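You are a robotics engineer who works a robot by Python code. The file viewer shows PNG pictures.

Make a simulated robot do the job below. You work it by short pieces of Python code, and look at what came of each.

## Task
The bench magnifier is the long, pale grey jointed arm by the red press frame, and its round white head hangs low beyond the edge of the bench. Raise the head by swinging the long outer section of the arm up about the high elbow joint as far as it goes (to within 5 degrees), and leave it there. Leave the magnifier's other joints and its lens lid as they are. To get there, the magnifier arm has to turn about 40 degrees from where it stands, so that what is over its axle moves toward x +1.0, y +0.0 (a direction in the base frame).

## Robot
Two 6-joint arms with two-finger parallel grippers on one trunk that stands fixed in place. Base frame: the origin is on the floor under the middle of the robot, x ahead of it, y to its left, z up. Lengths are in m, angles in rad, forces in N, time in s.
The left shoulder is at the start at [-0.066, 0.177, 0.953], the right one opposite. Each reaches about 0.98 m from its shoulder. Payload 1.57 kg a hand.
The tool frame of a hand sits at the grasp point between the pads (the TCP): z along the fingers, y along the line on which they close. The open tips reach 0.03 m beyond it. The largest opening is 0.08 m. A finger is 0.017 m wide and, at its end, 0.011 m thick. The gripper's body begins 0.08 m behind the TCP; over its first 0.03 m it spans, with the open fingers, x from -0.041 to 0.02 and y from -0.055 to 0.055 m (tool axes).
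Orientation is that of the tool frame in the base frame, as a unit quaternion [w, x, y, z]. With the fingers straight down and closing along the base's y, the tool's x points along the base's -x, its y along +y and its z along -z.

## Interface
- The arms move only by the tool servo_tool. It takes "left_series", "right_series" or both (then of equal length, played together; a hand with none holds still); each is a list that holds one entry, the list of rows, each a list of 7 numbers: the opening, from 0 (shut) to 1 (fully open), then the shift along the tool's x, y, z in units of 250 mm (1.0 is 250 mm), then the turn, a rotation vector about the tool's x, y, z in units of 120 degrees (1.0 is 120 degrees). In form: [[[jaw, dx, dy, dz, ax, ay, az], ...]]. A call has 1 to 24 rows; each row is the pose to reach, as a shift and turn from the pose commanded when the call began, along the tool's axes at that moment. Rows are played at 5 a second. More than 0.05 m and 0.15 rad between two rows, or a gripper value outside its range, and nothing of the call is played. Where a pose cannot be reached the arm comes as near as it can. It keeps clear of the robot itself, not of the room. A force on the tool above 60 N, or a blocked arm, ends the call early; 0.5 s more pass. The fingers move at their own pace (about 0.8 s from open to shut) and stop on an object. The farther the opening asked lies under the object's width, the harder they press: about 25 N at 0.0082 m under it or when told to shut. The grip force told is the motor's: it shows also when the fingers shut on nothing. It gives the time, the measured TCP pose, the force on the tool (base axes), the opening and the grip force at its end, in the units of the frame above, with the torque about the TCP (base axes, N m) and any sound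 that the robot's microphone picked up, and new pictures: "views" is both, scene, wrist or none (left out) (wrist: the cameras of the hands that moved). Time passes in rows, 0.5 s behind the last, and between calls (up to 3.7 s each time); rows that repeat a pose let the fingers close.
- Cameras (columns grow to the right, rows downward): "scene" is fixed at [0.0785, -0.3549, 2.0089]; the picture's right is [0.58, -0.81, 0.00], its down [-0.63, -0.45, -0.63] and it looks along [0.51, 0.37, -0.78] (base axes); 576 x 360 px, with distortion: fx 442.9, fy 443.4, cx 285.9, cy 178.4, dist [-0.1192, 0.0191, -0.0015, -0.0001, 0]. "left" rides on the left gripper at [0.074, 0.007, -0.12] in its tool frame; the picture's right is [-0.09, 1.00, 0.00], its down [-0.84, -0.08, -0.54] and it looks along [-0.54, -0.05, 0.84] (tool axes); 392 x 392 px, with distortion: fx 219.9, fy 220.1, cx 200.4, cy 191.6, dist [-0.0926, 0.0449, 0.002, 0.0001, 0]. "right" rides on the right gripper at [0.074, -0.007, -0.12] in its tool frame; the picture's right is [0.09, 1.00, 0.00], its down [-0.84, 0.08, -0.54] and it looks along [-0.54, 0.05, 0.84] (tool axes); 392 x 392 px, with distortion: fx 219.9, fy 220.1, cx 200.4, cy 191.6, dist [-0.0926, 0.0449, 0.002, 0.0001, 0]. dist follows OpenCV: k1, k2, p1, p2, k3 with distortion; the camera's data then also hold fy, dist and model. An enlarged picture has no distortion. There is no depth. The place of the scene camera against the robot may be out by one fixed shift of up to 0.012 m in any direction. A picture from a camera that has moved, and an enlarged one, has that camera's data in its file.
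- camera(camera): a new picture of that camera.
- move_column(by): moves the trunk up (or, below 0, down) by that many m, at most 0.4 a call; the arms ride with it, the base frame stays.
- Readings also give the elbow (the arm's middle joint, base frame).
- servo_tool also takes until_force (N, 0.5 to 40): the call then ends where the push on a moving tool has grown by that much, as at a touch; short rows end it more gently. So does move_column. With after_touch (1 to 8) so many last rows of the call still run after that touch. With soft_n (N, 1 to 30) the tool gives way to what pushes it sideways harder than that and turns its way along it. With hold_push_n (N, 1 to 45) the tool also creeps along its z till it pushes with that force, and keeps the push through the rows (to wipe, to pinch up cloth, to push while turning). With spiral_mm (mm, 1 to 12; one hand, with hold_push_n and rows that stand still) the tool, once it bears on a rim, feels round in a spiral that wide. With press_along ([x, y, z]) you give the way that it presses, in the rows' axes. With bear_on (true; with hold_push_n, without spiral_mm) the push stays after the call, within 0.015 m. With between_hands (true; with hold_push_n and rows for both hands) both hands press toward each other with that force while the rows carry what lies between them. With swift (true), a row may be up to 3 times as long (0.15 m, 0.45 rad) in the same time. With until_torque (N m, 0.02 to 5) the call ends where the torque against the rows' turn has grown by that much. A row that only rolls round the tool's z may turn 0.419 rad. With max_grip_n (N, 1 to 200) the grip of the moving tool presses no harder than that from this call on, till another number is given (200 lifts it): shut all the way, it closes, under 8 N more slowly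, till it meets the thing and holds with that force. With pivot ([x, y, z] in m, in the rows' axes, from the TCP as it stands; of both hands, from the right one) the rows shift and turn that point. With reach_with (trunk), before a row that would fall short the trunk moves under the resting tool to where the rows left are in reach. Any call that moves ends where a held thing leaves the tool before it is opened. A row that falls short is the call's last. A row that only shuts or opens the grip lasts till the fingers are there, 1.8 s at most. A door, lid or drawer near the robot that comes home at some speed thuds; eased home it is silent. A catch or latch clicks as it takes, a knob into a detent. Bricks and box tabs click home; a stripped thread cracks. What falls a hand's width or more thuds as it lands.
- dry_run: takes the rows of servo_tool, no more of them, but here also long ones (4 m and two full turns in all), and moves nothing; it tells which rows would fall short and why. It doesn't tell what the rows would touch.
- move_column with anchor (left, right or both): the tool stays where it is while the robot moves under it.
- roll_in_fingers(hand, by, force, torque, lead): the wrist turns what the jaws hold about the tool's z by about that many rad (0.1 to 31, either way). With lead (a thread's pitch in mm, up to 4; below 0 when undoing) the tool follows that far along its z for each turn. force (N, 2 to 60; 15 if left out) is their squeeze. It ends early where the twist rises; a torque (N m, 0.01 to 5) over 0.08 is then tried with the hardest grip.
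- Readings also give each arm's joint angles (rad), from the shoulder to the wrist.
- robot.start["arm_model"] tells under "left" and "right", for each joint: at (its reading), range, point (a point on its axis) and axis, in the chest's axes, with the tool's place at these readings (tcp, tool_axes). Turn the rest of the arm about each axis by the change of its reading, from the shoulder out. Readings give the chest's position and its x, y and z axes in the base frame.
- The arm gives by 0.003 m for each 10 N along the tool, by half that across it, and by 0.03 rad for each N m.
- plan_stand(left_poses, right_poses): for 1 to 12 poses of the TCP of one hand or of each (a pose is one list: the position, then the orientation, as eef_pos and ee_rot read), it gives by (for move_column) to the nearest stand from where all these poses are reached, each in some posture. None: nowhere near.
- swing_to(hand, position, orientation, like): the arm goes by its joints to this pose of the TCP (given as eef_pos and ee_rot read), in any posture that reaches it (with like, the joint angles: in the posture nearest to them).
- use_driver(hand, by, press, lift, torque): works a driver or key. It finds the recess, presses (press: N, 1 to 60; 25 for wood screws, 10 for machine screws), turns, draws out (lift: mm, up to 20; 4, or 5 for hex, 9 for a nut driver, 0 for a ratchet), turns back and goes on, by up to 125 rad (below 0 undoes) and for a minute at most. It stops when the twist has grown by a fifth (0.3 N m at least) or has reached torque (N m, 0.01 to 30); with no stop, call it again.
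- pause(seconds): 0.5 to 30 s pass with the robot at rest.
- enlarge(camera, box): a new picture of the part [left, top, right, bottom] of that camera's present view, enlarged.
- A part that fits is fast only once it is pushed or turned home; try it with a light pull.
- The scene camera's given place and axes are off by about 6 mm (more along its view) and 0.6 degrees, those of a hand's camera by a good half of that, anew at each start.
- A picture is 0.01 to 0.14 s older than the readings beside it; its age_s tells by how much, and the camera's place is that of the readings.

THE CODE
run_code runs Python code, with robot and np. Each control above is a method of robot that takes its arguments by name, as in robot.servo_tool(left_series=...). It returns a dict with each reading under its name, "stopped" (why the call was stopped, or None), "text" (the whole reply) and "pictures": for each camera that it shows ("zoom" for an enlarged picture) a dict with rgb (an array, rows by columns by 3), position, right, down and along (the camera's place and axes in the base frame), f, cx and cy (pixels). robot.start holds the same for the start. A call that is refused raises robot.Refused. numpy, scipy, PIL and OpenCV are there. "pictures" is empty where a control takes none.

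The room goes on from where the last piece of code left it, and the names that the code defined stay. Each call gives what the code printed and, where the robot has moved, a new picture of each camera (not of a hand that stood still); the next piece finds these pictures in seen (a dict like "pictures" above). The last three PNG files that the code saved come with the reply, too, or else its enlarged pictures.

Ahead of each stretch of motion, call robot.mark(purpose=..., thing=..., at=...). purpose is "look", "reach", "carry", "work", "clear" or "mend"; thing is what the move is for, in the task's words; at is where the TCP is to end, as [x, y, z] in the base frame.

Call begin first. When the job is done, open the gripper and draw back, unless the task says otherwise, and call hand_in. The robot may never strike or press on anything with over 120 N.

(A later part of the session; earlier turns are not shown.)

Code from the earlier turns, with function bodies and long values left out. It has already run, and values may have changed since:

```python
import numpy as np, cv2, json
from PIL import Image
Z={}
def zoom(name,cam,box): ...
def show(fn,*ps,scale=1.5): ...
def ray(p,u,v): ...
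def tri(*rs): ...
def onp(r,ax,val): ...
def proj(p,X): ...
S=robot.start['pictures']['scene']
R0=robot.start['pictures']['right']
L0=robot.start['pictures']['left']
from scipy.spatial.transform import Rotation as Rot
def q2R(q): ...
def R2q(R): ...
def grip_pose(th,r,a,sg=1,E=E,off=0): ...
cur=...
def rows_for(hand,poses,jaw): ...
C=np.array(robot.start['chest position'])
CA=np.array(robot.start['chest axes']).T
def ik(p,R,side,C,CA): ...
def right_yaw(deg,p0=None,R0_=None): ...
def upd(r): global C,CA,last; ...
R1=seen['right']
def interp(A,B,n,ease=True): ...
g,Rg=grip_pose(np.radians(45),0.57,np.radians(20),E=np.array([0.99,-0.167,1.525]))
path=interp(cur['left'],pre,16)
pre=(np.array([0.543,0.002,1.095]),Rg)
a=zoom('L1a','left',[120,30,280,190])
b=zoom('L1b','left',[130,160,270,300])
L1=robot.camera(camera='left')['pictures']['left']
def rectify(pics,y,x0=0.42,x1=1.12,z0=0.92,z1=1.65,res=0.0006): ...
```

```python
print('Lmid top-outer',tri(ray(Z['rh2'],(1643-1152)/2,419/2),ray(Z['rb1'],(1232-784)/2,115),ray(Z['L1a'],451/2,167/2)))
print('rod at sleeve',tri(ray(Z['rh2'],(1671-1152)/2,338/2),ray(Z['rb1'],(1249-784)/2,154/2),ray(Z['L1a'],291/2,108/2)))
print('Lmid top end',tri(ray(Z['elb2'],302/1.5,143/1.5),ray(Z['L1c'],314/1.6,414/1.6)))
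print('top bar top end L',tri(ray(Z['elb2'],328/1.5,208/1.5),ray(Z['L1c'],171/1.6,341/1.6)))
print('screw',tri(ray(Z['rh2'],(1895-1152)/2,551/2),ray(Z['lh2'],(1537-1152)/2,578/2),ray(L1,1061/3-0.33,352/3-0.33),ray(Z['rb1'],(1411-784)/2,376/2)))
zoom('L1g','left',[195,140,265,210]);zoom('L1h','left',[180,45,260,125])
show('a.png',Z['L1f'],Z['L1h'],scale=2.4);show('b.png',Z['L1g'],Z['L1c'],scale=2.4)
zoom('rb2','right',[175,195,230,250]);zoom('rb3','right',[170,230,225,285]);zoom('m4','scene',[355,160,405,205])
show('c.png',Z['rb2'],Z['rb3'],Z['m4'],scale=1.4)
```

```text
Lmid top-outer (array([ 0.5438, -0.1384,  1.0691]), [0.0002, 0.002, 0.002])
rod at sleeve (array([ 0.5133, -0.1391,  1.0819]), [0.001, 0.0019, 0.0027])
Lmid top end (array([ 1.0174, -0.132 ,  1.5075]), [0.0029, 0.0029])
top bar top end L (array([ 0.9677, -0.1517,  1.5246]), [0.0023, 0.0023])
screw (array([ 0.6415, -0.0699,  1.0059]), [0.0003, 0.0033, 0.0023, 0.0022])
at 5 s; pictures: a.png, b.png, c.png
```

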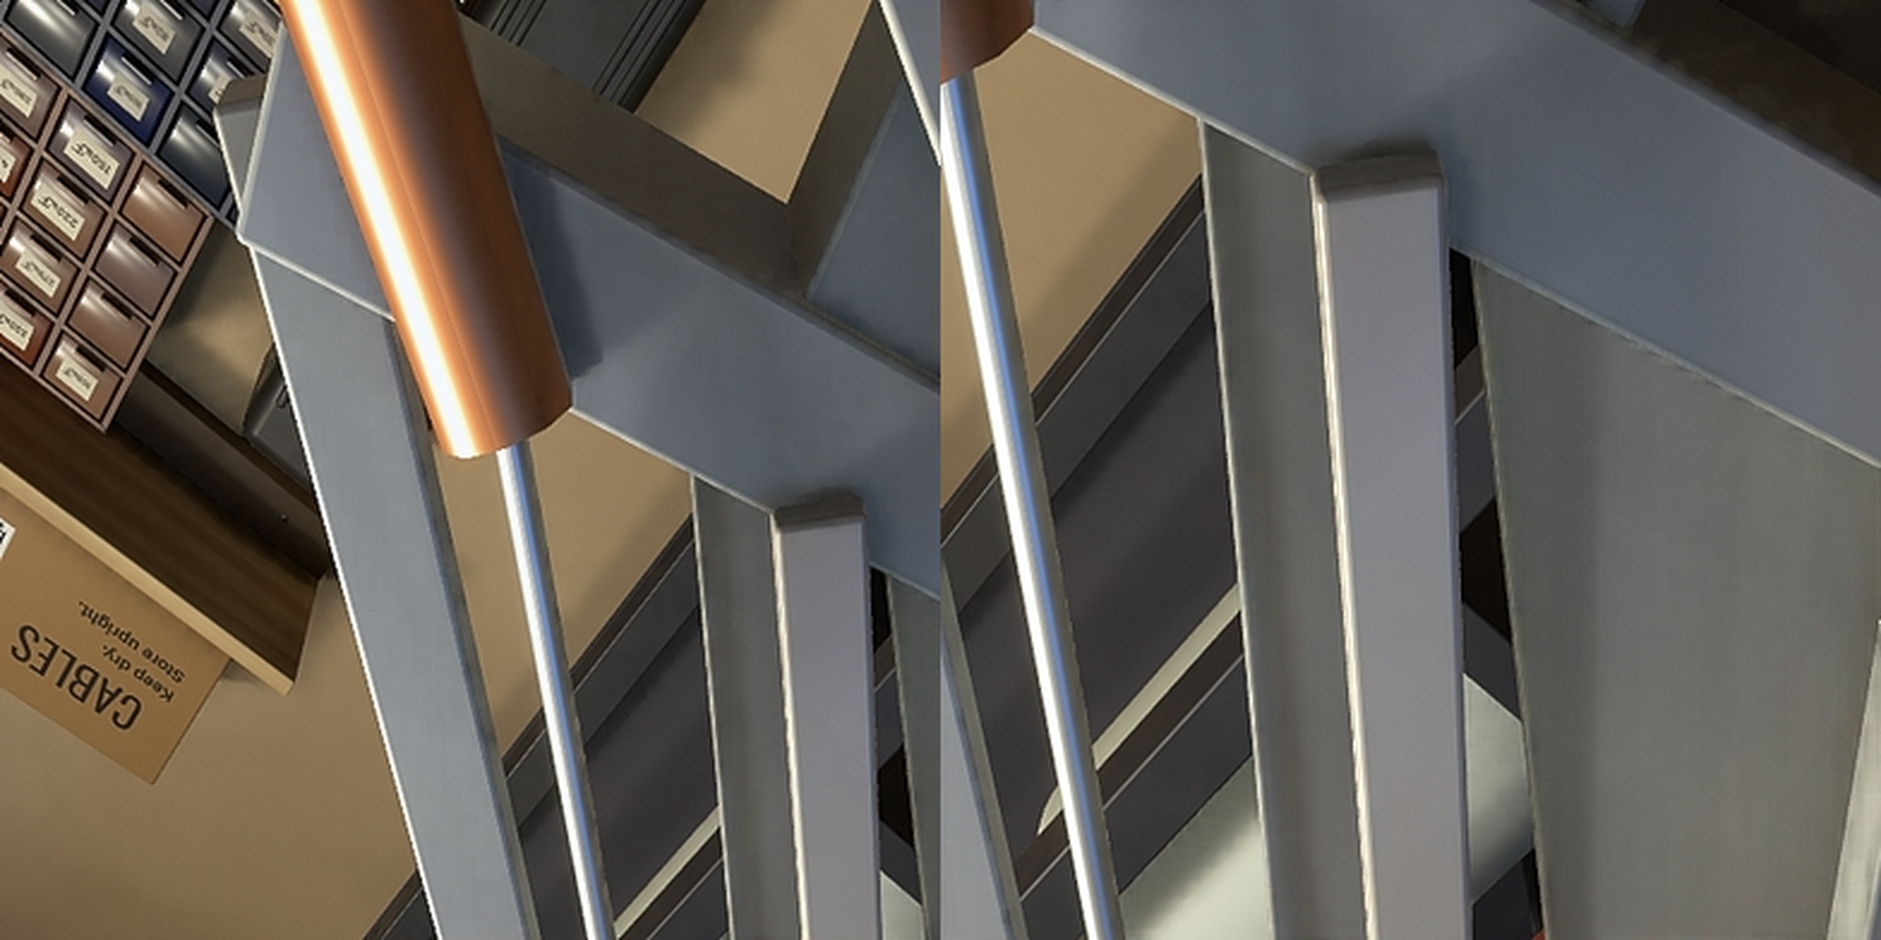

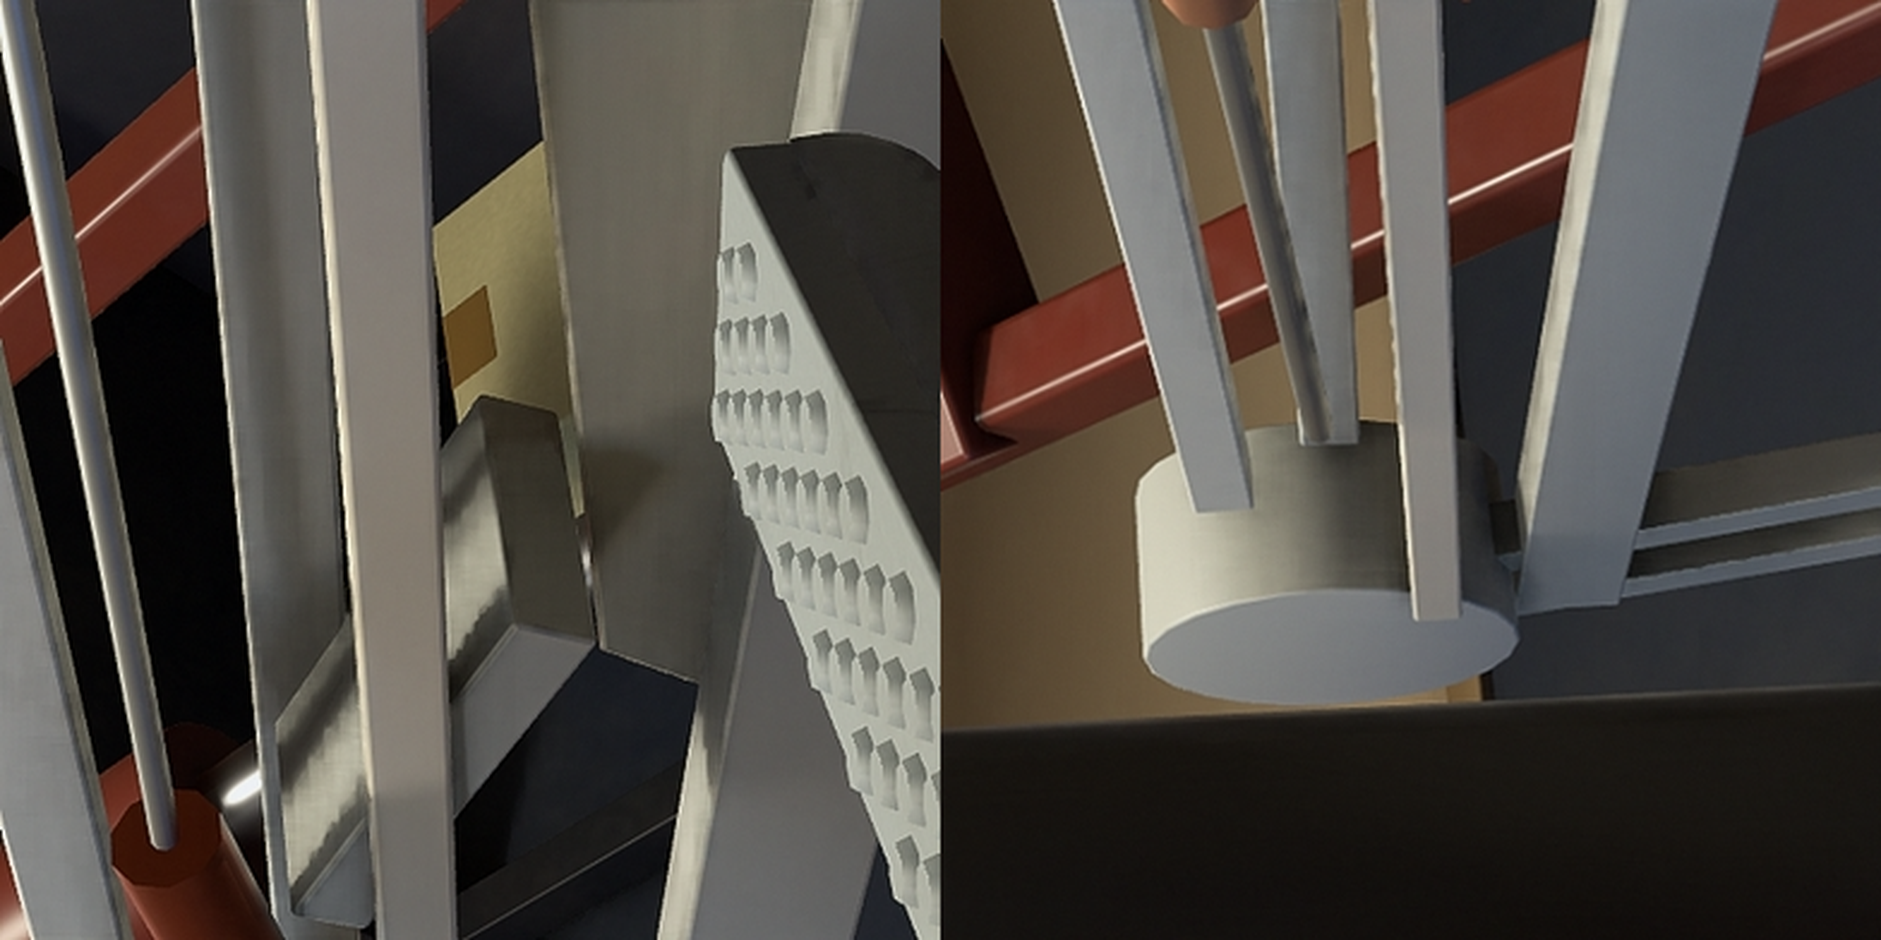

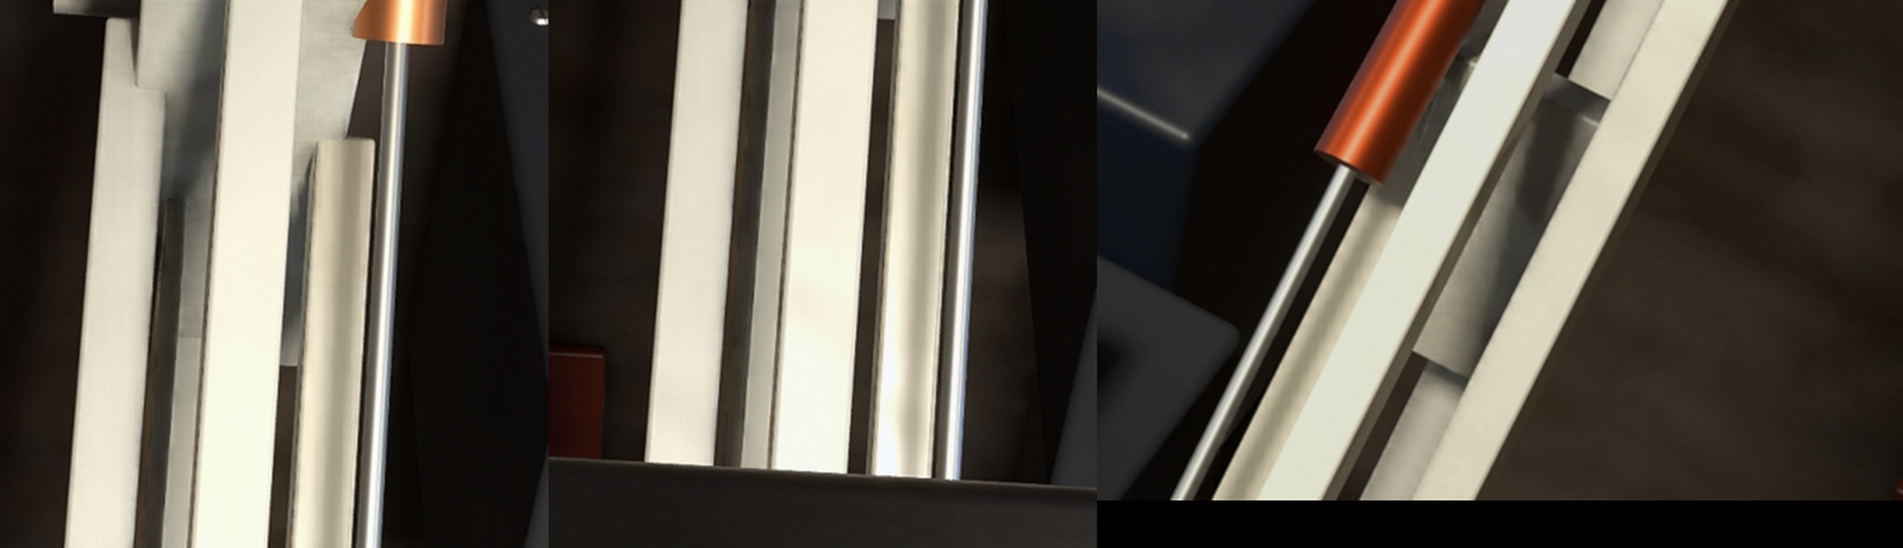

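```python
from scipy.optimize import least_squares
def who(p):
    for nm,q in (('s',S),('r',R0),('r',R1),('l',L0),('l',L1))+tuple(extra):
        if np.linalg.norm(p['position']-q['position'])<0.004: return nm
extra=[]
def px(k,u,v,s,off=0): return (Z[k] if isinstance(k,str) else k,(u-off+0.5)/s-0.5,(v+0.5)/s-0.5)
OBS={
'bolt':[px('low',295,326,1),px('rh',217,379,2),px('rh1',220,452,2)],
'rbar_end':[px('low2',625,300,2),px('rh2',1326,285,2,1152),px('rb2',106,20,1.4)],
'screw':[px('low',1395,67,1,1152),px('rh2',1895,551,2,1152),px('lh2',1537,578,2,1152),px(L1,1061,352,3),px('rb1',1411,376,2,784)],
'screw2':[px('rh2',1815,155,2,1152),px('lh2',1686,391,2,1152),px('rb1',1362,133,2,784)],
'boxBR':[px('box',678,679,2),px('rbox',1442,199,2,1152)],
'boxTR':[px('box',808,542,2),px('rbox',1209,434,2,1152)],
'boxBL':[px('box',237,412,2),px('rbox',1853,230,2,1152),px('lh3',92,433,2)],
'boxTL':[px('box',313,255,2),px('rbox',1748,465,2,1152)],
'boxTLback':[px('box',425,57,2),px('L1d',1187,298,1.6,627)],
'lmid_lo':[px('rh2',1643,419,2,1152),px('rb2',375,141,1.4),px('L1h',1317,200,2.4,941)],
'block':[px('rh2',1669,189,2,1152),px('rb1',1246,48,2,784),px('L1f',238,238,2.4)],
'top_lo':[px('rh2',1571,121,2,1152),px('rh1',398,540,2),px('L1f',216,113,2.4)],
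'lmid_hi':[px('elb2',302,143,1.5),px('L1c',1413,620,2.4,941)],
'top_hi':[px('elb2',328,208,1.5),px('L1c',1197,512,2.4,941)],
'rod_hi':[px('m4',1348,166,1.4,1098),px('L1g',163,838,2.4)],
}
def ba(OBS):
    names=list(OBS);X0=np.array([tri(*[ray(*o) for o in OBS[k]])[0] for k in names]);ci={'s':0,'r':1,'l':2}
    rs={k:[(ray(*o),np.column_stack([o[0]['right'],o[0]['down'],o[0]['along']]),ci[who(o[0])]) for o in OBS[k]] for k in names}
    sig=np.array([[.004,.004,.007]+[.006]*3,[.002,.002,.003]+[.004]*3,[.002,.002,.003]+[.004]*3])
    def f(v):
        c=v[:18].reshape(3,6);X=v[18:].reshape(-1,3);r=[(c/sig).ravel()]
        for k,x in zip(names,X):
            for (o,d),M,i in rs[k]:
                o2=o+M@c[i,:3];d2=d+np.cross(M@c[i,3:],d);w=x-o2
                r.append(np.cross(w/np.linalg.norm(w),d2)/0.0015)
        return np.concatenate(r)
    s=least_squares(f,np.r_[np.zeros(18),X0.ravel()]);print('cost',s.cost)
    return s.x[:18].reshape(3,6),dict(zip(names,s.x[18:].reshape(-1,3)))
cal,PT=ba(OBS);print(cal.round(4))
for k,v in PT.items(): print(k,v.round(4))
def cray(p,u,v,w=None):
    o,d=ray(p,u,v);M=np.column_stack([p['right'],p['down'],p['along']]);c=cal['srl'.index(w or who(p))]
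    d=d+np.cross(M@c[3:],d);return o+M@c[:3],d/np.linalg.norm(d)
U=PT['lmid_hi']-PT['lmid_lo'];print('len',np.linalg.norm(U),'slope',np.degrees(np.arctan2(U[2],U[0])),'yaw',np.degrees(np.arctan2(U[1],U[0])))
U/=np.linalg.norm(U);N=np.array([-U[2],0,U[0]]);N/=np.linalg.norm(N);Y=np.cross(N,U)
def loc(P): d=P-PT['lmid_lo'];return np.round([d@U,d@Y,d@N],4)
def onl(r,yy): o,d=r;return o+d*((yy-(o-PT['lmid_lo'])@Y)/(d@Y))
for k,v in PT.items(): print(k,loc(v))
for yy in (-0.002,-0.005,-0.008):
    P=onl(cray(*px('L1c',1331,647,2.4,941)),yy);print('cyl',yy,P.round(4),loc(P))
print('lmid bottom',loc(onl(cray(*px('L1h',1446,180,2.4,941)),0)),loc(onl(cray(*px('L1h',1472,930,2.4,941)),0)),'top',loc(onl(cray(*px('L1h',1368,930,2.4,941)),0)))
print('rod',loc(onl(cray(*px('L1f',512,450,2.4)),0)),loc(onl(cray(*px('L1f',598,930,2.4)),0)),loc(onl(cray(*px('L1g',25,10,2.4)),0)))
print('bottom bar top',loc(onl(cray(*px('L1d',967,398,1.6,627)),-0.012)),loc(onl(cray(*px('L1d',923,620,1.6,627)),-0.012)))
print('web top',loc(onl(cray(*px('L1h',1474,262,2.4,941)),-0.034)),loc(onl(cray(*px('L1g',603,648,2.4)),-0.034)))
print('web y',loc(tri(cray(*px('L1h',1474,262,2.4,941)),cray(*px('rb2',183,200,1.4)))[0]))
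o,d=cray(*px('rb2',317,141,1.4));print('lmid inner',loc(o+d*(((PT['lmid_lo']-o)@N)/(d@N))))
```

```text
cost 12.734880567129364
[[-0.0021 -0.0013 -0.0048 -0.0031 -0.0012  0.0017]
 [ 0.002  -0.0027 -0.0042  0.0013 -0.0006 -0.0053]
 [ 0.0033 -0.0003  0.0041  0.0013  0.003  -0.0047]]
bolt [ 0.4901 -0.201   1.015 ]
rbar_end [ 0.5253 -0.1868  1.0609]
screw [ 0.6409 -0.0663  1.0039]
screw2 [ 0.6425 -0.0667  0.872 ]
boxBR [ 0.6475 -0.5217  0.8343]
boxTR [ 0.6461 -0.5195  0.9934]
boxBL [ 0.6461 -0.3233  0.8337]
boxTL [ 0.6451 -0.3229  0.9915]
boxTLback [ 0.7531 -0.3211  0.9931]
lmid_lo [ 0.544  -0.1356  1.066 ]
block [ 0.4829 -0.1413  1.0831]
top_lo [ 0.476  -0.1553  1.0792]
lmid_hi [ 1.0211 -0.1324  1.5032]
top_hi [ 0.9714 -0.1519  1.5205]
rod_hi [ 0.6965 -0.1341  1.2428]
len 0.6471211515306177 slope 42.49814864448843 yaw 0.38723008347932947
bolt [-0.0745 -0.065  -0.0011]
rbar_end [-0.0175 -0.0512  0.0089]
screw [ 0.0298  0.0691 -0.1112]
screw2 [-0.0581  0.0692 -0.2096]
boxBR [-0.0822 -0.3857 -0.2407]
boxTR [ 0.0242 -0.3841 -0.1225]
boxBL [-0.0826 -0.1873 -0.2402]
boxTL [ 0.0232 -0.1874 -0.1232]
boxTLback [ 0.104 -0.186 -0.195]
lmid_lo [0. 0. 0.]
block [-0.0336 -0.0056  0.054 ]
top_lo [-0.0414 -0.0195  0.0557]
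lmid_hi [ 0.6471  0.     -0.    ]
top_hi [ 0.6221 -0.0194  0.0463]
rod_hi [0.2319 0.0003 0.0274]
cyl -0.002 [ 1.0253 -0.1343  1.5336] [ 0.6707 -0.002   0.0196]
cyl -0.005 [ 1.0327 -0.1372  1.5406] [ 0.6809 -0.005   0.0198]
cyl -0.008 [ 1.0401 -0.1402  1.5476] [ 0.6911 -0.008   0.0199]
lmid bottom [-0.0001 -0.     -0.0108] [ 0.0736 -0.     -0.0108] top [0.072  0.     0.0003]
rod [-0.0124  0.      0.0287] [ 0.0473 -0.      0.0286] [ 0.093 -0.     0.027]
bottom bar top [ 0.0403 -0.012  -0.0592] [ 0.1114 -0.012  -0.0541]
web top [ 0.0209 -0.034  -0.016 ] [ 0.2447 -0.034  -0.0356]
web y [ 0.0162 -0.0325 -0.0155]
lmid inner [ 0.001  -0.0103 -0.    ]
at 5 s; pictures: none, as the robot has not moved
```

```python
P=tri(cray(*px('m3',1390,114,1.1,1267)),cray(*px('rb1',1549,595,2,784)));print('stack top',P,loc(P[0]))
P=tri(cray(*px('m3',1471,91,1.1,1267)),cray(*px('rb1',1427,712,2,784)));print('beige top corner',P,loc(P[0]))
P=tri(cray(*px('m3',1444,215,1.1,1267)),cray(*px('rb1',1380,450,2,784)),cray(*px(L1,952,398,3)));print('case corner',P,loc(P[0]))
print('tray corner',tri(cray(*px(S,888,620,3)),cray(*px(L0,1000,482,2,784))))
print('right table corner',tri(cray(R0,8,35),cray(R1,28,36)))
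def gp(u,a,back=0,n=-0.0054,y=0.004):
    z=-Y*np.cos(a)+U*np.sin(a);x=-U*np.cos(a)-Y*np.sin(a)
    return PT['lmid_lo']+u*U+n*N+y*Y-back*z,np.column_stack([x,np.cross(z,x),z])
G=gp(0.05,np.radians(17));print(G[0],ik(*G,1,C,CA))
mid=gp(0.05,np.radians(17),0.06)
Sh=C+CA@np.array([0.03,-0.1766,0.44])
p0,Ra=cur['right'];n=20
w=np.ones(n);w[0]=w[-1]=0.45;w[1]=w[-2]=0.85;ss=np.cumsum(w)/w.sum();rad0=p0[0]-Sh[0]
rp=[]
for s in ss:
    a=-np.radians(90)*s;rad=rad0+(0.52-rad0)*s*s
    rp.append((np.array([Sh[0]+rad*np.cos(a),Sh[1]+rad*np.sin(a),p0[2]]),Rot.from_euler('z',a).as_matrix()@Ra))
print(rp[-1][0],ik(*rp[-1],-1,C,CA),max(np.linalg.norm(rp[i+1][0]-rp[i][0]) for i in range(n-1)))
lp=interp(cur['left'],mid,n)
print(robot.dry_run(left_series=rows_for('left',lp,0.3),right_series=rows_for('right',rp,1))['text'])
zoom('sL','scene',[170,180,270,250]);show('a.png',Z['sL'],scale=2)
```

```text
stack top (array([ 0.6607, -0.0317,  1.068 ]), [0.0003, 0.0003]) [ 0.0879  0.1035 -0.0773]
beige top corner (array([ 0.6828, -0.066 ,  1.0922]), [0.0004, 0.0004]) [ 0.1204  0.069  -0.0744]
case corner (array([ 0.6441, -0.0785,  1.0333]), [0.0007, 0.0001, 0.0006]) [ 0.052   0.0568 -0.0917]
tray corner (array([0.6443, 0.0206, 1.0552]), [0.0005, 0.0005])
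right table corner (array([ 0.299 , -0.7415,  0.5494]), [0.0027, 0.0027])
[ 0.58452426 -0.13135049  1.09578293] [-0.17  0.72  2.29  1.81  1.2   0.47]
[ 0.010697 -0.697444  1.2666  ] [-1.57  0.38  1.16 -0.08  1.57  0.61] 0.04407695623994859
every row is in reach
at 5 s; pictures: scene, a.png
```

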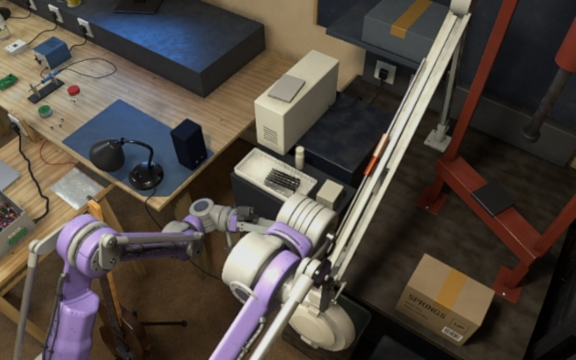

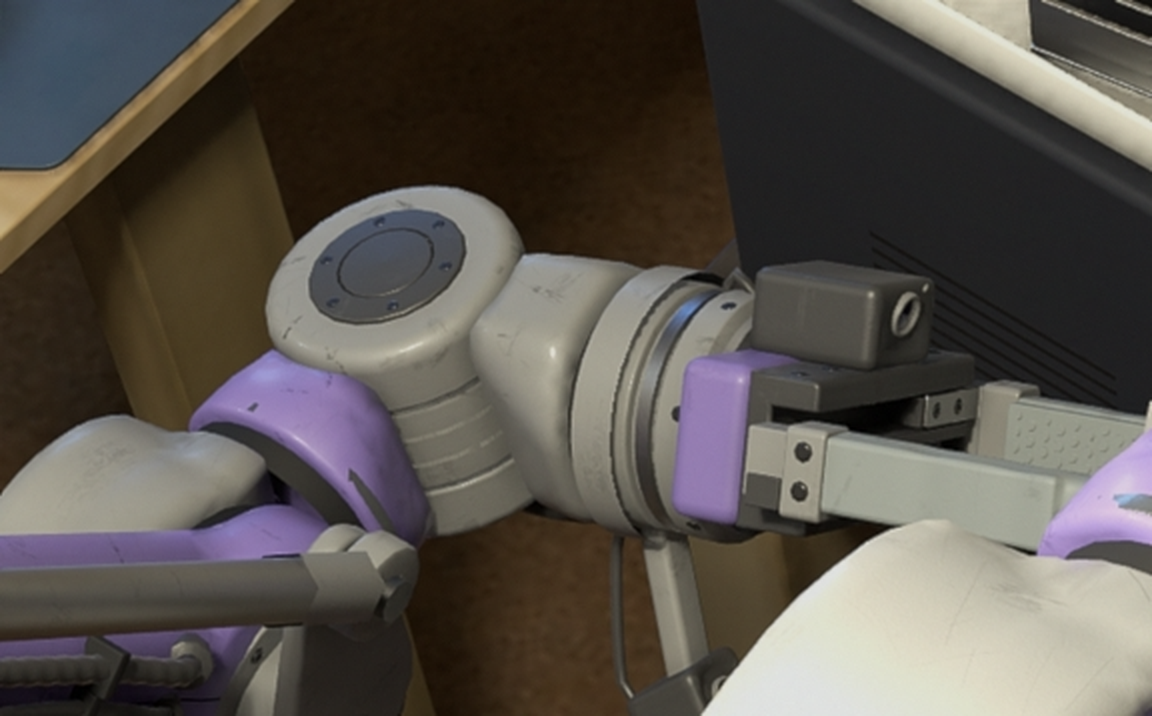

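```python
robot.mark(purpose='reach',thing='long outer section of the magnifier arm',at=list(map(float,G[0])))
jaw=list(np.clip(np.linspace(0.94,0.0,n),0.3,1))
upd(robot.servo_tool(left_series=rows_for('left',lp,jaw),right_series=rows_for('right',rp,1)))
L2=robot.camera(camera='left')['pictures']['left'];extra.append(('l',L2))
a=zoom('L2a','left',[130,0,290,160]);b=zoom('L2b','left',[140,130,270,290]);show('a.png',a,b,scale=2.4)
zoom('s2','scene',[250,200,380,300]);show('b.png',Z['s2'],scale=3)
zoom('s2h','scene',[260,250,380,360]);show('c.png',Z['s2h'],scale=2.5)
S2=robot.camera(camera='scene')['pictures']['scene']
print(loc(cur['left'][0]),loc(mid[0]))
```

```text
time_s: 10.1
left_eef_pos: [0.5711, -0.0735, 1.0827]
left_ee_rot: [-0.355, -0.157, -0.611, 0.69]
left_contact_force: [0.7, -0.2, 0.0]
left_moment: [0.01, 0.03, 0.02]
left_width: 0.0243
left_grip_force: 0.0
left_joint angles: [-0.073, 0.707, 0.0, 2.365, 1.801, 1.299, -0.867]
left_elbow: [0.2211, 0.1602, 1.2879]
right_eef_pos: [0.0118, -0.6987, 1.2659]
right_ee_rot: [0.001, 0.707, 0.708, -0.003]
right_contact_force: [-0.1, 0.5, -0.3]
right_moment: [0.0, -0.01, -0.02]
right_width: 0.0797
right_grip_force: 0.0
right_joint angles: [1.571, 0.384, 0.0, 1.166, 0.075, 1.566, 0.0]
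right_elbow: [0.0034, -0.3068, 1.362]
left joints allow a turn about the tool's z of: [2.094, -3.84]
right joints allow a turn about the tool's z of: [2.967, -2.967]
trunk travel left (down, up): [-0.323, 0.005]
chest position: [-0.0526, -0.0006, 1.0466]
chest axes: [[0.9971, -0.0001, -0.0762], [0.0001, 1.0, -0.0001], [0.0762, 0.0001, 0.9971]]
[ 0.0316  0.0619 -0.006 ] [ 0.0325  0.0614 -0.0054]
at 10 s; pictures: scene, right, left, a.png, b.png, c.png
```

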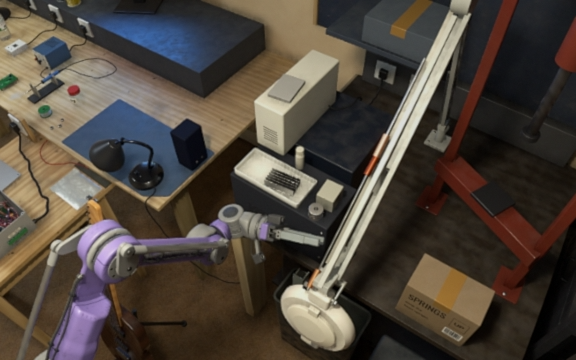

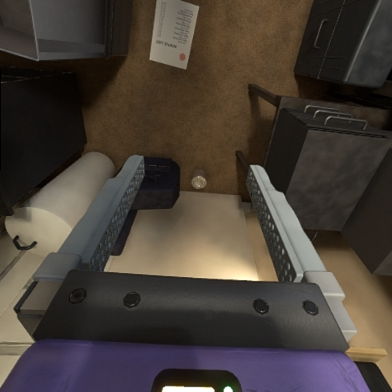

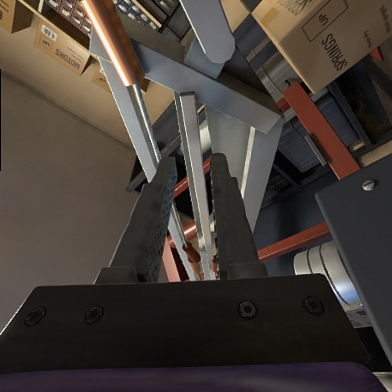

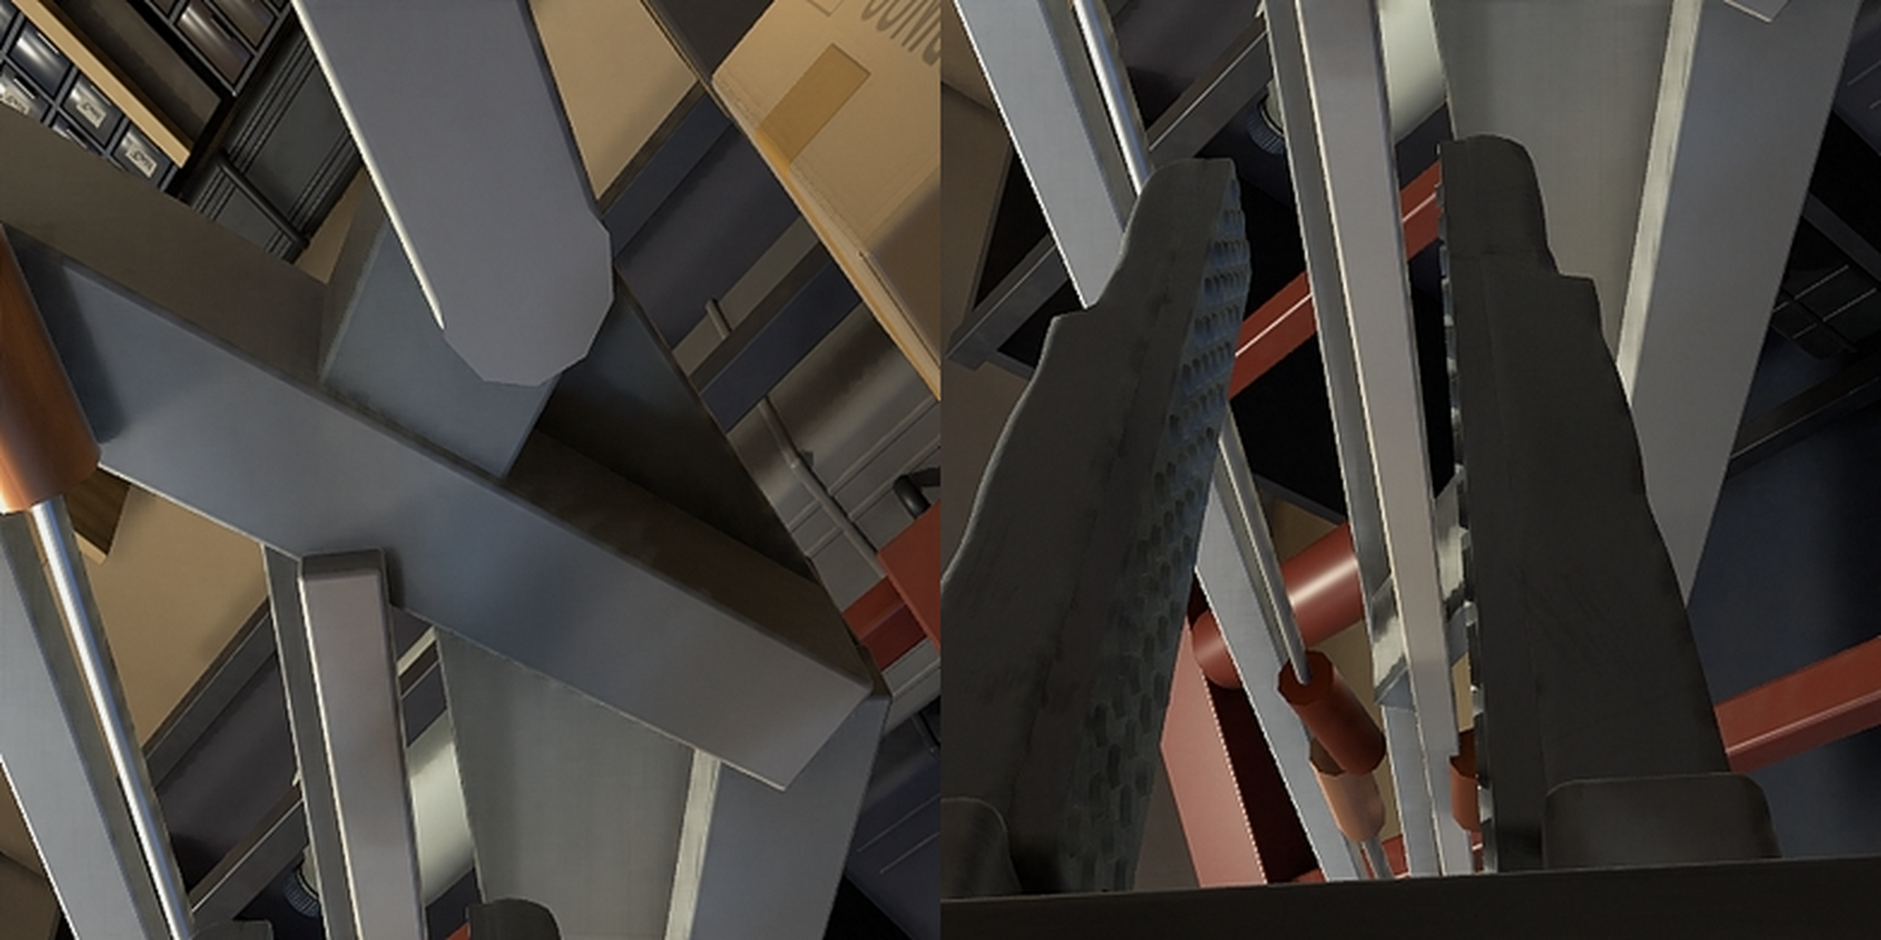

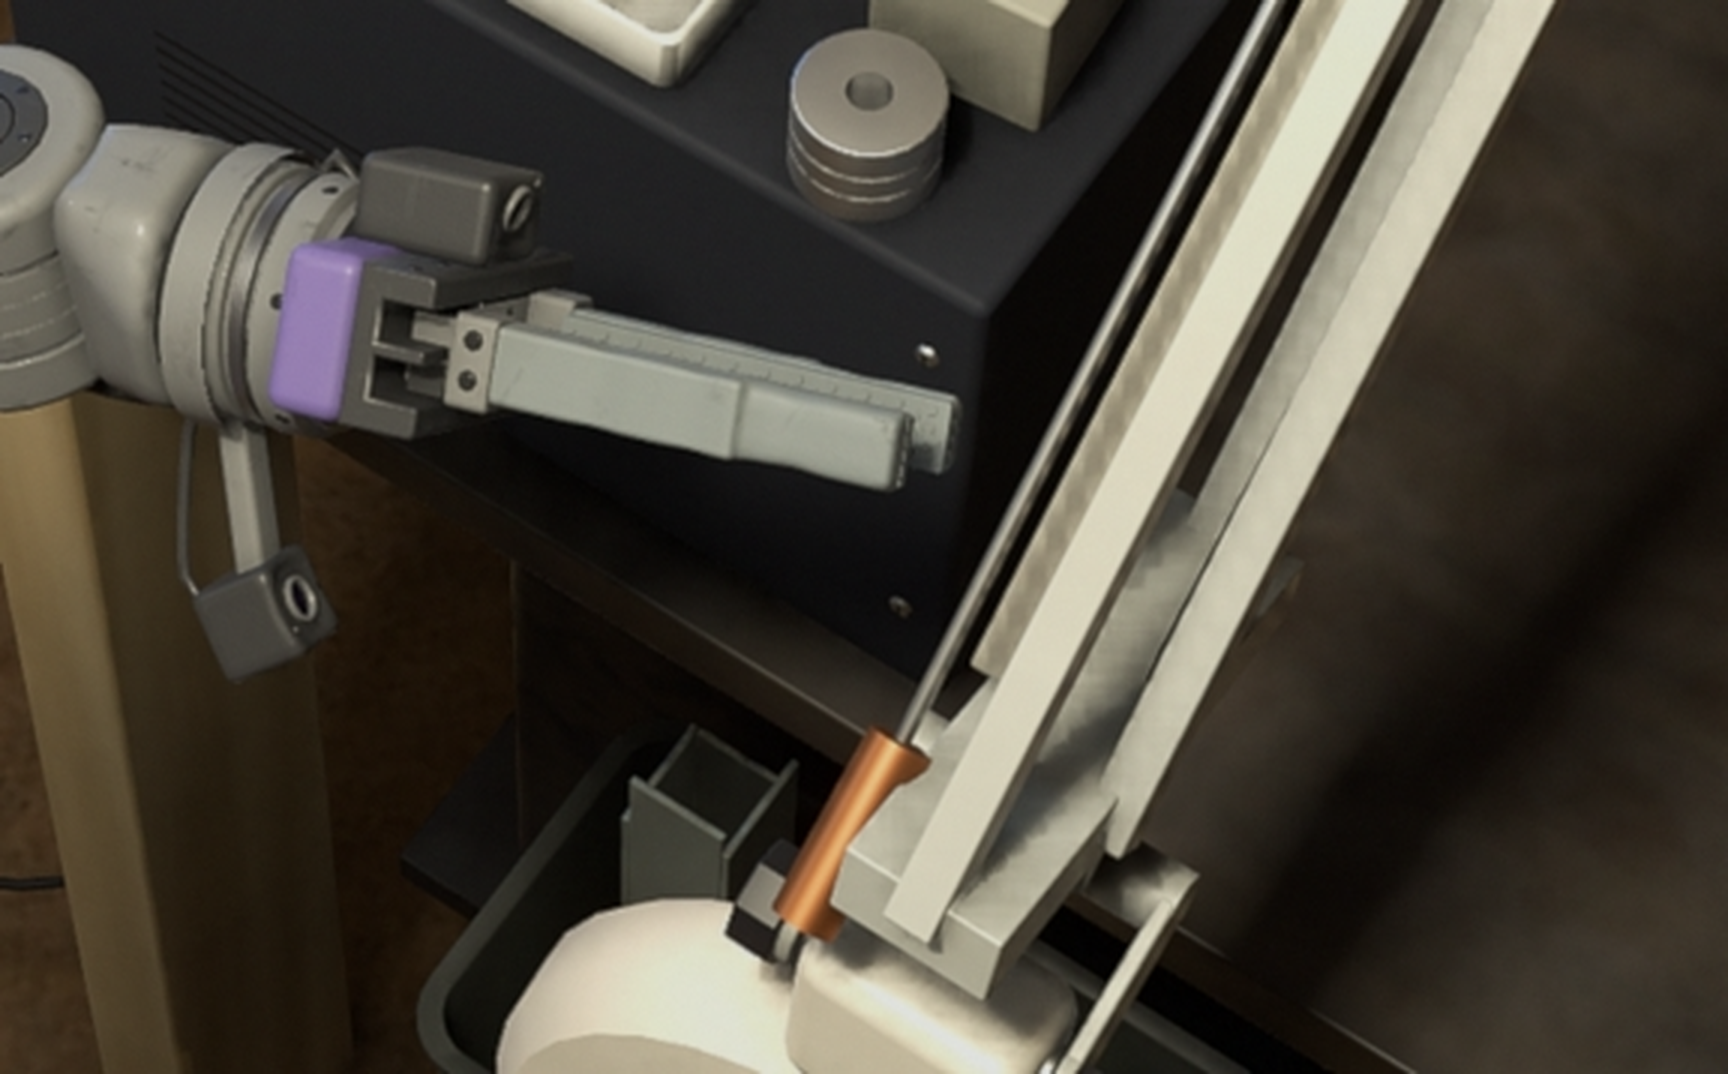

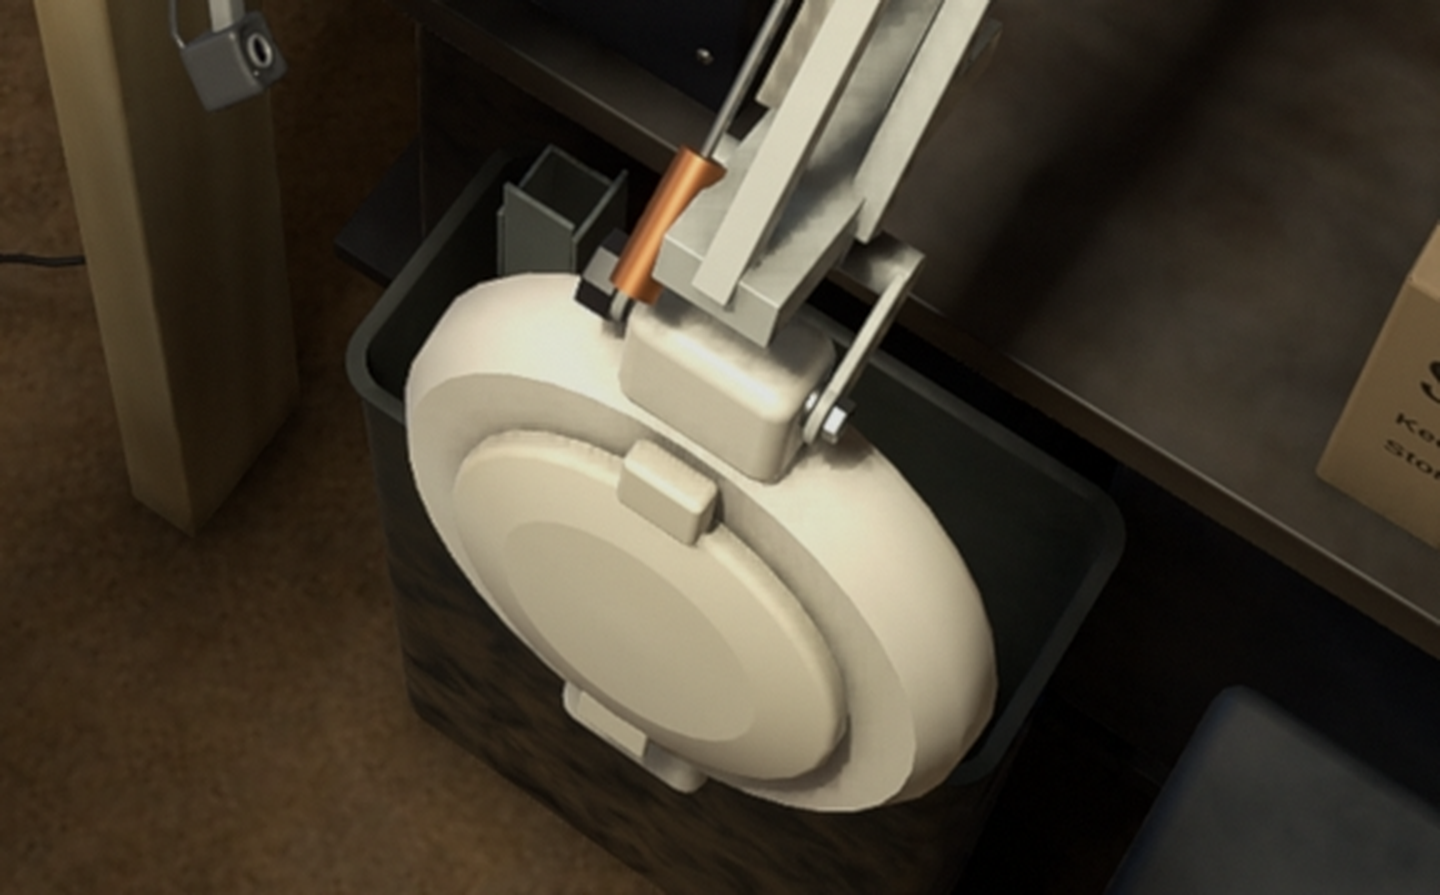

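```python
OBS['lmid_lo']+=[px('L2a',300,574,2.4),px('s2',972,662,3)]
OBS['block']+=[px('s2',846,848,3)]
OBS['top_lo']+=[px('s2',885,914,3)]
OBS['screw2']+=[px('s2',900,606,3)]
OBS['screw']+=[px(L2,368,185.5,1)]
OBS['rod_hi']+=[px('L2b',1303,676,2.4,941)]
OBS['block2']=[px('L2a',783,790,2.4),px('L1d',1008,415,1.6,627)]
OBS['boxTLback']=OBS['boxTLback'][:2]
OBS['boxTL']+=[px('L2a',713,78,2.4)]
cal,PT=ba(OBS);print(cal.round(4))
U=PT['lmid_hi']-PT['lmid_lo'];print(PT['lmid_lo'],'len',np.linalg.norm(U),'slope',np.degrees(np.arctan2(U[2],U[0])),'yaw',np.degrees(np.arctan2(U[1],U[0])))
U/=np.linalg.norm(U);N=np.array([-U[2],0,U[0]]);N/=np.linalg.norm(N);Y=np.cross(N,U)
def onn(r,nn): o,d=r;return o+d*((nn-(o-PT['lmid_lo'])@N)/(d@N))
p,R=cur['left'];print('tcp',loc(p),'tip',loc(p+0.03*R[:,2]))
print('scene tip upper',loc(onn(cray(*px('s2',909,450,3)),0.006)),'lower',loc(onn(cray(*px('s2',950,435,3)),-0.018)))
for u,v in ((1233,158),(1440,141)):
    o,d=cray(*px('L2b',u,v,2.4,941));P=o+d*((0.03-(o-p)@R[:,2])/(d@R[:,2]));print('tip corner tool',(R.T@(P-p)).round(4),loc(P))
print('bar edges',loc(onl(cray(*px('L2a',345,930,2.4)),0)),loc(onl(cray(*px('L2a',421,930,2.4)),0)),'rod',loc(onl(cray(*px('L2a',182,930,2.4)),0)))
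for yy in (-0.002,-0.004,-0.006):
    P=onl(cray(*px('L1c',1331,647,2.4,941)),yy);print('cyl',yy,P.round(4),loc(P))
print('cyl edge in scene',[ (nn,loc(onn(cray(*px('elb2',303,128,1.5)),nn)),loc(onn(cray(*px('elb2',528,190,1.5)),nn))) for nn in (0.02,0.03,0.04)])
print('head tip',tri(cray(*px('s2h',640,765,2.5)),cray(*px('rh1',368,70,2))),tri(cray(*px('s2h',690,790,2.5)),cray(*px('rh1',303,68,2))))
print('lid hinge',tri(cray(*px('s2h',697,514,2.5)),cray(*px('rh1',323,292,2))))
```

```text
cost 607.150382940191
[[-0.0095 -0.0053 -0.0044 -0.0073  0.0006  0.0145]
 [ 0.0083 -0.0027 -0.0055  0.0089 -0.0029  0.029 ]
 [ 0.0039 -0.0049  0.0092 -0.0075 -0.0125  0.0057]]
[ 0.54153246 -0.13217144  1.0660809 ] len 0.6409116861843003 slope 43.50230496053085 yaw 0.014639277593397622
tcp [ 0.0329  0.0587 -0.0083] tip [ 0.0418  0.03   -0.0083]
scene tip upper [0.033  0.0355 0.006 ] lower [ 0.0343  0.0343 -0.018 ]
tip corner tool [ 0.0121 -0.0161  0.03  ] [0.0304 0.0264 0.0079]
tip corner tool [0.0118 0.0089 0.03  ] [ 0.0305  0.0265 -0.0171]
bar edges [0.0563 0.     0.0024] [ 0.0576 -0.     -0.0094] rod [ 0.0535 -0.      0.0276]
cyl -0.002 [ 1.0158 -0.134   1.5439] [ 0.6729 -0.002   0.0201]
cyl -0.004 [ 1.0208 -0.136   1.5489] [ 0.68   -0.004   0.0202]
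cyl -0.006 [ 1.0259 -0.138   1.5539] [ 0.6871 -0.006   0.0204]
cyl edge in scene [(0.02, array([ 0.6352, -0.0078,  0.02  ]), array([ 0.6363, -0.0472,  0.02  ])), (0.03, array([ 0.6319, -0.0099,  0.03  ]), array([ 0.6331, -0.0489,  0.03  ])), (0.04, array([ 0.6287, -0.012 ,  0.04  ]), array([ 0.6298, -0.0506,  0.04  ]))]
head tip (array([ 0.462 , -0.1504,  0.6673]), [0.0023, 0.0023]) (array([ 0.4495, -0.1789,  0.7234]), [0.0013, 0.0013])
lid hinge (array([ 0.4522, -0.1684,  0.9706]), [0.0016, 0.0016])
at 10 s; pictures: none, as the robot has not moved
```

```python
for k in OBS: print(k,tri(*[ray(*o) for o in OBS[k]])[1])
print(proj(Z['L2a'],PT['boxTR'])*2.4)
OBS['boxTR']+=[OBS['boxTL'].pop()]
cal,PT=ba(OBS);print(cal.round(4))
U=PT['lmid_hi']-PT['lmid_lo'];print(PT['lmid_lo'],'len',np.linalg.norm(U),'slope',np.degrees(np.arctan2(U[2],U[0])),'yaw',np.degrees(np.arctan2(U[1],U[0])))
U/=np.linalg.norm(U);N=np.array([-U[2],0,U[0]]);N/=np.linalg.norm(N);Y=np.cross(N,U)
p,R=cur['left'];print('tcp',loc(p),'tip',loc(p+0.03*R[:,2]))
print('scene tip upper',loc(onn(cray(*px('s2',909,450,3)),0.006)),'lower',loc(onn(cray(*px('s2',950,435,3)),-0.018)))
for u,v in ((1233,158),(1440,141)):
    o,d=cray(*px('L2b',u,v,2.4,941));P=o+d*((0.03-(o-p)@R[:,2])/(d@R[:,2]));print('tip corner tool',(R.T@(P-p)).round(4),loc(P))
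print('bar edges',loc(onl(cray(*px('L2a',345,930,2.4)),0)),loc(onl(cray(*px('L2a',421,930,2.4)),0)),'rod',loc(onl(cray(*px('L2a',182,930,2.4)),0)))
for yy in (-0.002,-0.004,-0.006):
    P=onl(cray(*px('L1c',1331,647,2.4,941)),yy);print('cyl',yy,P.round(4),loc(P))
print('cyl edge in scene',[ (nn,loc(onn(cray(*px('elb2',303,128,1.5)),nn)),loc(onn(cray(*px('elb2',528,190,1.5)),nn))) for nn in (0.01,0.02,0.03,0.04)])
print('head tip',tri(cray(*px('s2h',645,755,2.5)),cray(*px('rh1',340,70,2))),tri(cray(*px('s2h',690,790,2.5)),cray(*px('rh1',303,68,2))))
print('with left',tri(cray(*px('s2h',570,690,2.5)),cray(*px('rh1',440,82,2)),cray(*px('lh',1198,192,2,784))))
```

```text
bolt [0.0001, 0.0004, 0.0004]
rbar_end [0.0005, 0.0006, 0.0002]
screw [0.0023, 0.0014, 0.0049, 0.0018, 0.0007, 0.0036]
screw2 [0.0012, 0.0027, 0.0005, 0.0029]
boxBR [0.0026, 0.0026]
boxTR [0.0018, 0.0018]
boxBL [0.0049, 0.0008, 0.0046]
boxTL [0.021, 0.0103, 0.028]
boxTLback [0.0016, 0.0016]
lmid_lo [0.0003, 0.002, 0.003, 0.0026, 0.0029]
block [0.0008, 0.0024, 0.0048, 0.0019]
top_lo [0.0006, 0.0022, 0.0049, 0.0022]
lmid_hi [0.0027, 0.0027]
top_hi [0.0023, 0.0023]
rod_hi [0.0015, 0.0016, 0.0025]
block2 [0.0009, 0.0009]
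[712.12646915  23.53252735]
cost 30.776879009848898
[[-0.001  -0.0013  0.0042 -0.0037 -0.0025  0.0019]
 [ 0.0029 -0.0019 -0.0059  0.001  -0.0001 -0.0087]
 [ 0.0042 -0.0014  0.0079  0.     -0.0092 -0.0081]]
[ 0.54286881 -0.13455437  1.06841585] len 0.6386254910026987 slope 42.91032014306821 yaw 0.2254346476765622
tcp [ 0.0306  0.061  -0.0088] tip [ 0.0394  0.0323 -0.0087]
scene tip upper [0.0359 0.0328 0.006 ] lower [ 0.0375  0.0318 -0.018 ]
tip corner tool [ 0.0096 -0.0163  0.03  ] [0.0302 0.0295 0.0075]
tip corner tool [0.0097 0.0092 0.03  ] [ 0.0302  0.0294 -0.0179]
bar edges [ 0.0582 -0.      0.0025] [ 0.0595 -0.     -0.0097] rod [ 0.0556 -0.      0.0286]
cyl -0.002 [ 1.015  -0.1346  1.5338] [ 0.6626 -0.002   0.0194]
cyl -0.004 [ 1.0199 -0.1366  1.5385] [ 0.6695 -0.004   0.0195]
cyl -0.006 [ 1.0248 -0.1386  1.5433] [ 0.6763 -0.006   0.0196]
cyl edge in scene [(0.01, array([ 0.6375, -0.0015,  0.01  ]), array([ 0.6389, -0.0412,  0.01  ])), (0.02, array([ 0.6341, -0.0037,  0.02  ]), array([ 0.6355, -0.043 ,  0.02  ])), (0.03, array([ 0.6307, -0.0059,  0.03  ]), array([ 0.6321, -0.0448,  0.03  ])), (0.04, array([ 0.6273, -0.0081,  0.04  ]), array([ 0.6287, -0.0465,  0.04  ]))]
head tip (array([ 0.4385, -0.1754,  0.801 ]), [0.0008, 0.0008]) (array([ 0.4475, -0.1898,  0.7665]), [0.0011, 0.0011])
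with left (array([ 0.4531, -0.1337,  0.7516]), [0.0042, 0.0032, 0.0012])
at 10 s; pictures: none, as the robot has not moved
```

```python
p,R=cur['left']
tgt=p+R@np.array([0,-0.001,0.06])
robot.mark(purpose='reach',thing='long outer section of the magnifier arm',at=list(map(float,tgt)))
rows=[[0.3,0,-0.001*s/0.25,0.06*s/0.25,0,0,0] for s in (0.25,0.5,0.75,1.0)]
r=robot.servo_tool(left_series=[rows],until_force=6)
print(r['stopped'],r['left_contact_force'],r['left_eef_pos'])
if not r['stopped']:
    r=robot.servo_tool(left_series=[[[0,0,0,0,0,0,0]]],max_grip_n=15)
upd(r)
zoom('s3','scene',[250,200,380,300]);show('b.png',Z['s3'],scale=2.5)
zoom('L3b','left',[110,60,290,280]);show('a.png',Z['L3b'],scale=2.4)
```

```text
None [0.0, -0.8, -0.6] [0.5803, -0.1306, 1.094]
time_s: 14.2
left_eef_pos: [0.5801, -0.1305, 1.0943]
left_ee_rot: [-0.352, -0.154, -0.614, 0.69]
left_contact_force: [0.1, -0.4, 0.6]
left_mean force: [0.14, 0.01, 0.11]
left_moment: [-0.01, -0.01, 0.1]
left_width: 0.011
left_grip_force: 15.4
left_joint angles: [-0.173, 0.717, 0.0, 2.295, 1.805, 1.199, -0.881]
left_elbow: [0.2177, 0.1396, 1.2836]
right_eef_pos: [0.0121, -0.6972, 1.2652]
right_ee_rot: [0.001, 0.707, 0.708, -0.003]
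right_contact_force: [-0.7, 0.2, -0.1]
right_mean force: [0.01, 0.01, -0.22]
right_moment: [0.0, -0.01, -0.01]
right_width: 0.0797
right_grip_force: 0.0
right_joint angles: [1.569, 0.384, 0.0, 1.166, 0.073, 1.566, 0.0]
right_elbow: [0.0034, -0.3068, 1.362]
left joints allow a turn about the tool's z of: [2.094, -3.84]
trunk travel left (down, up): [-0.323, 0.005]
chest position: [-0.0527, -0.0007, 1.0466]
chest axes: [[0.9971, 0.0, -0.0762], [0.0, 1.0, 0.0], [0.0762, 0.0, 0.9971]]
at 14 s; pictures: scene, left, b.png, a.png
```

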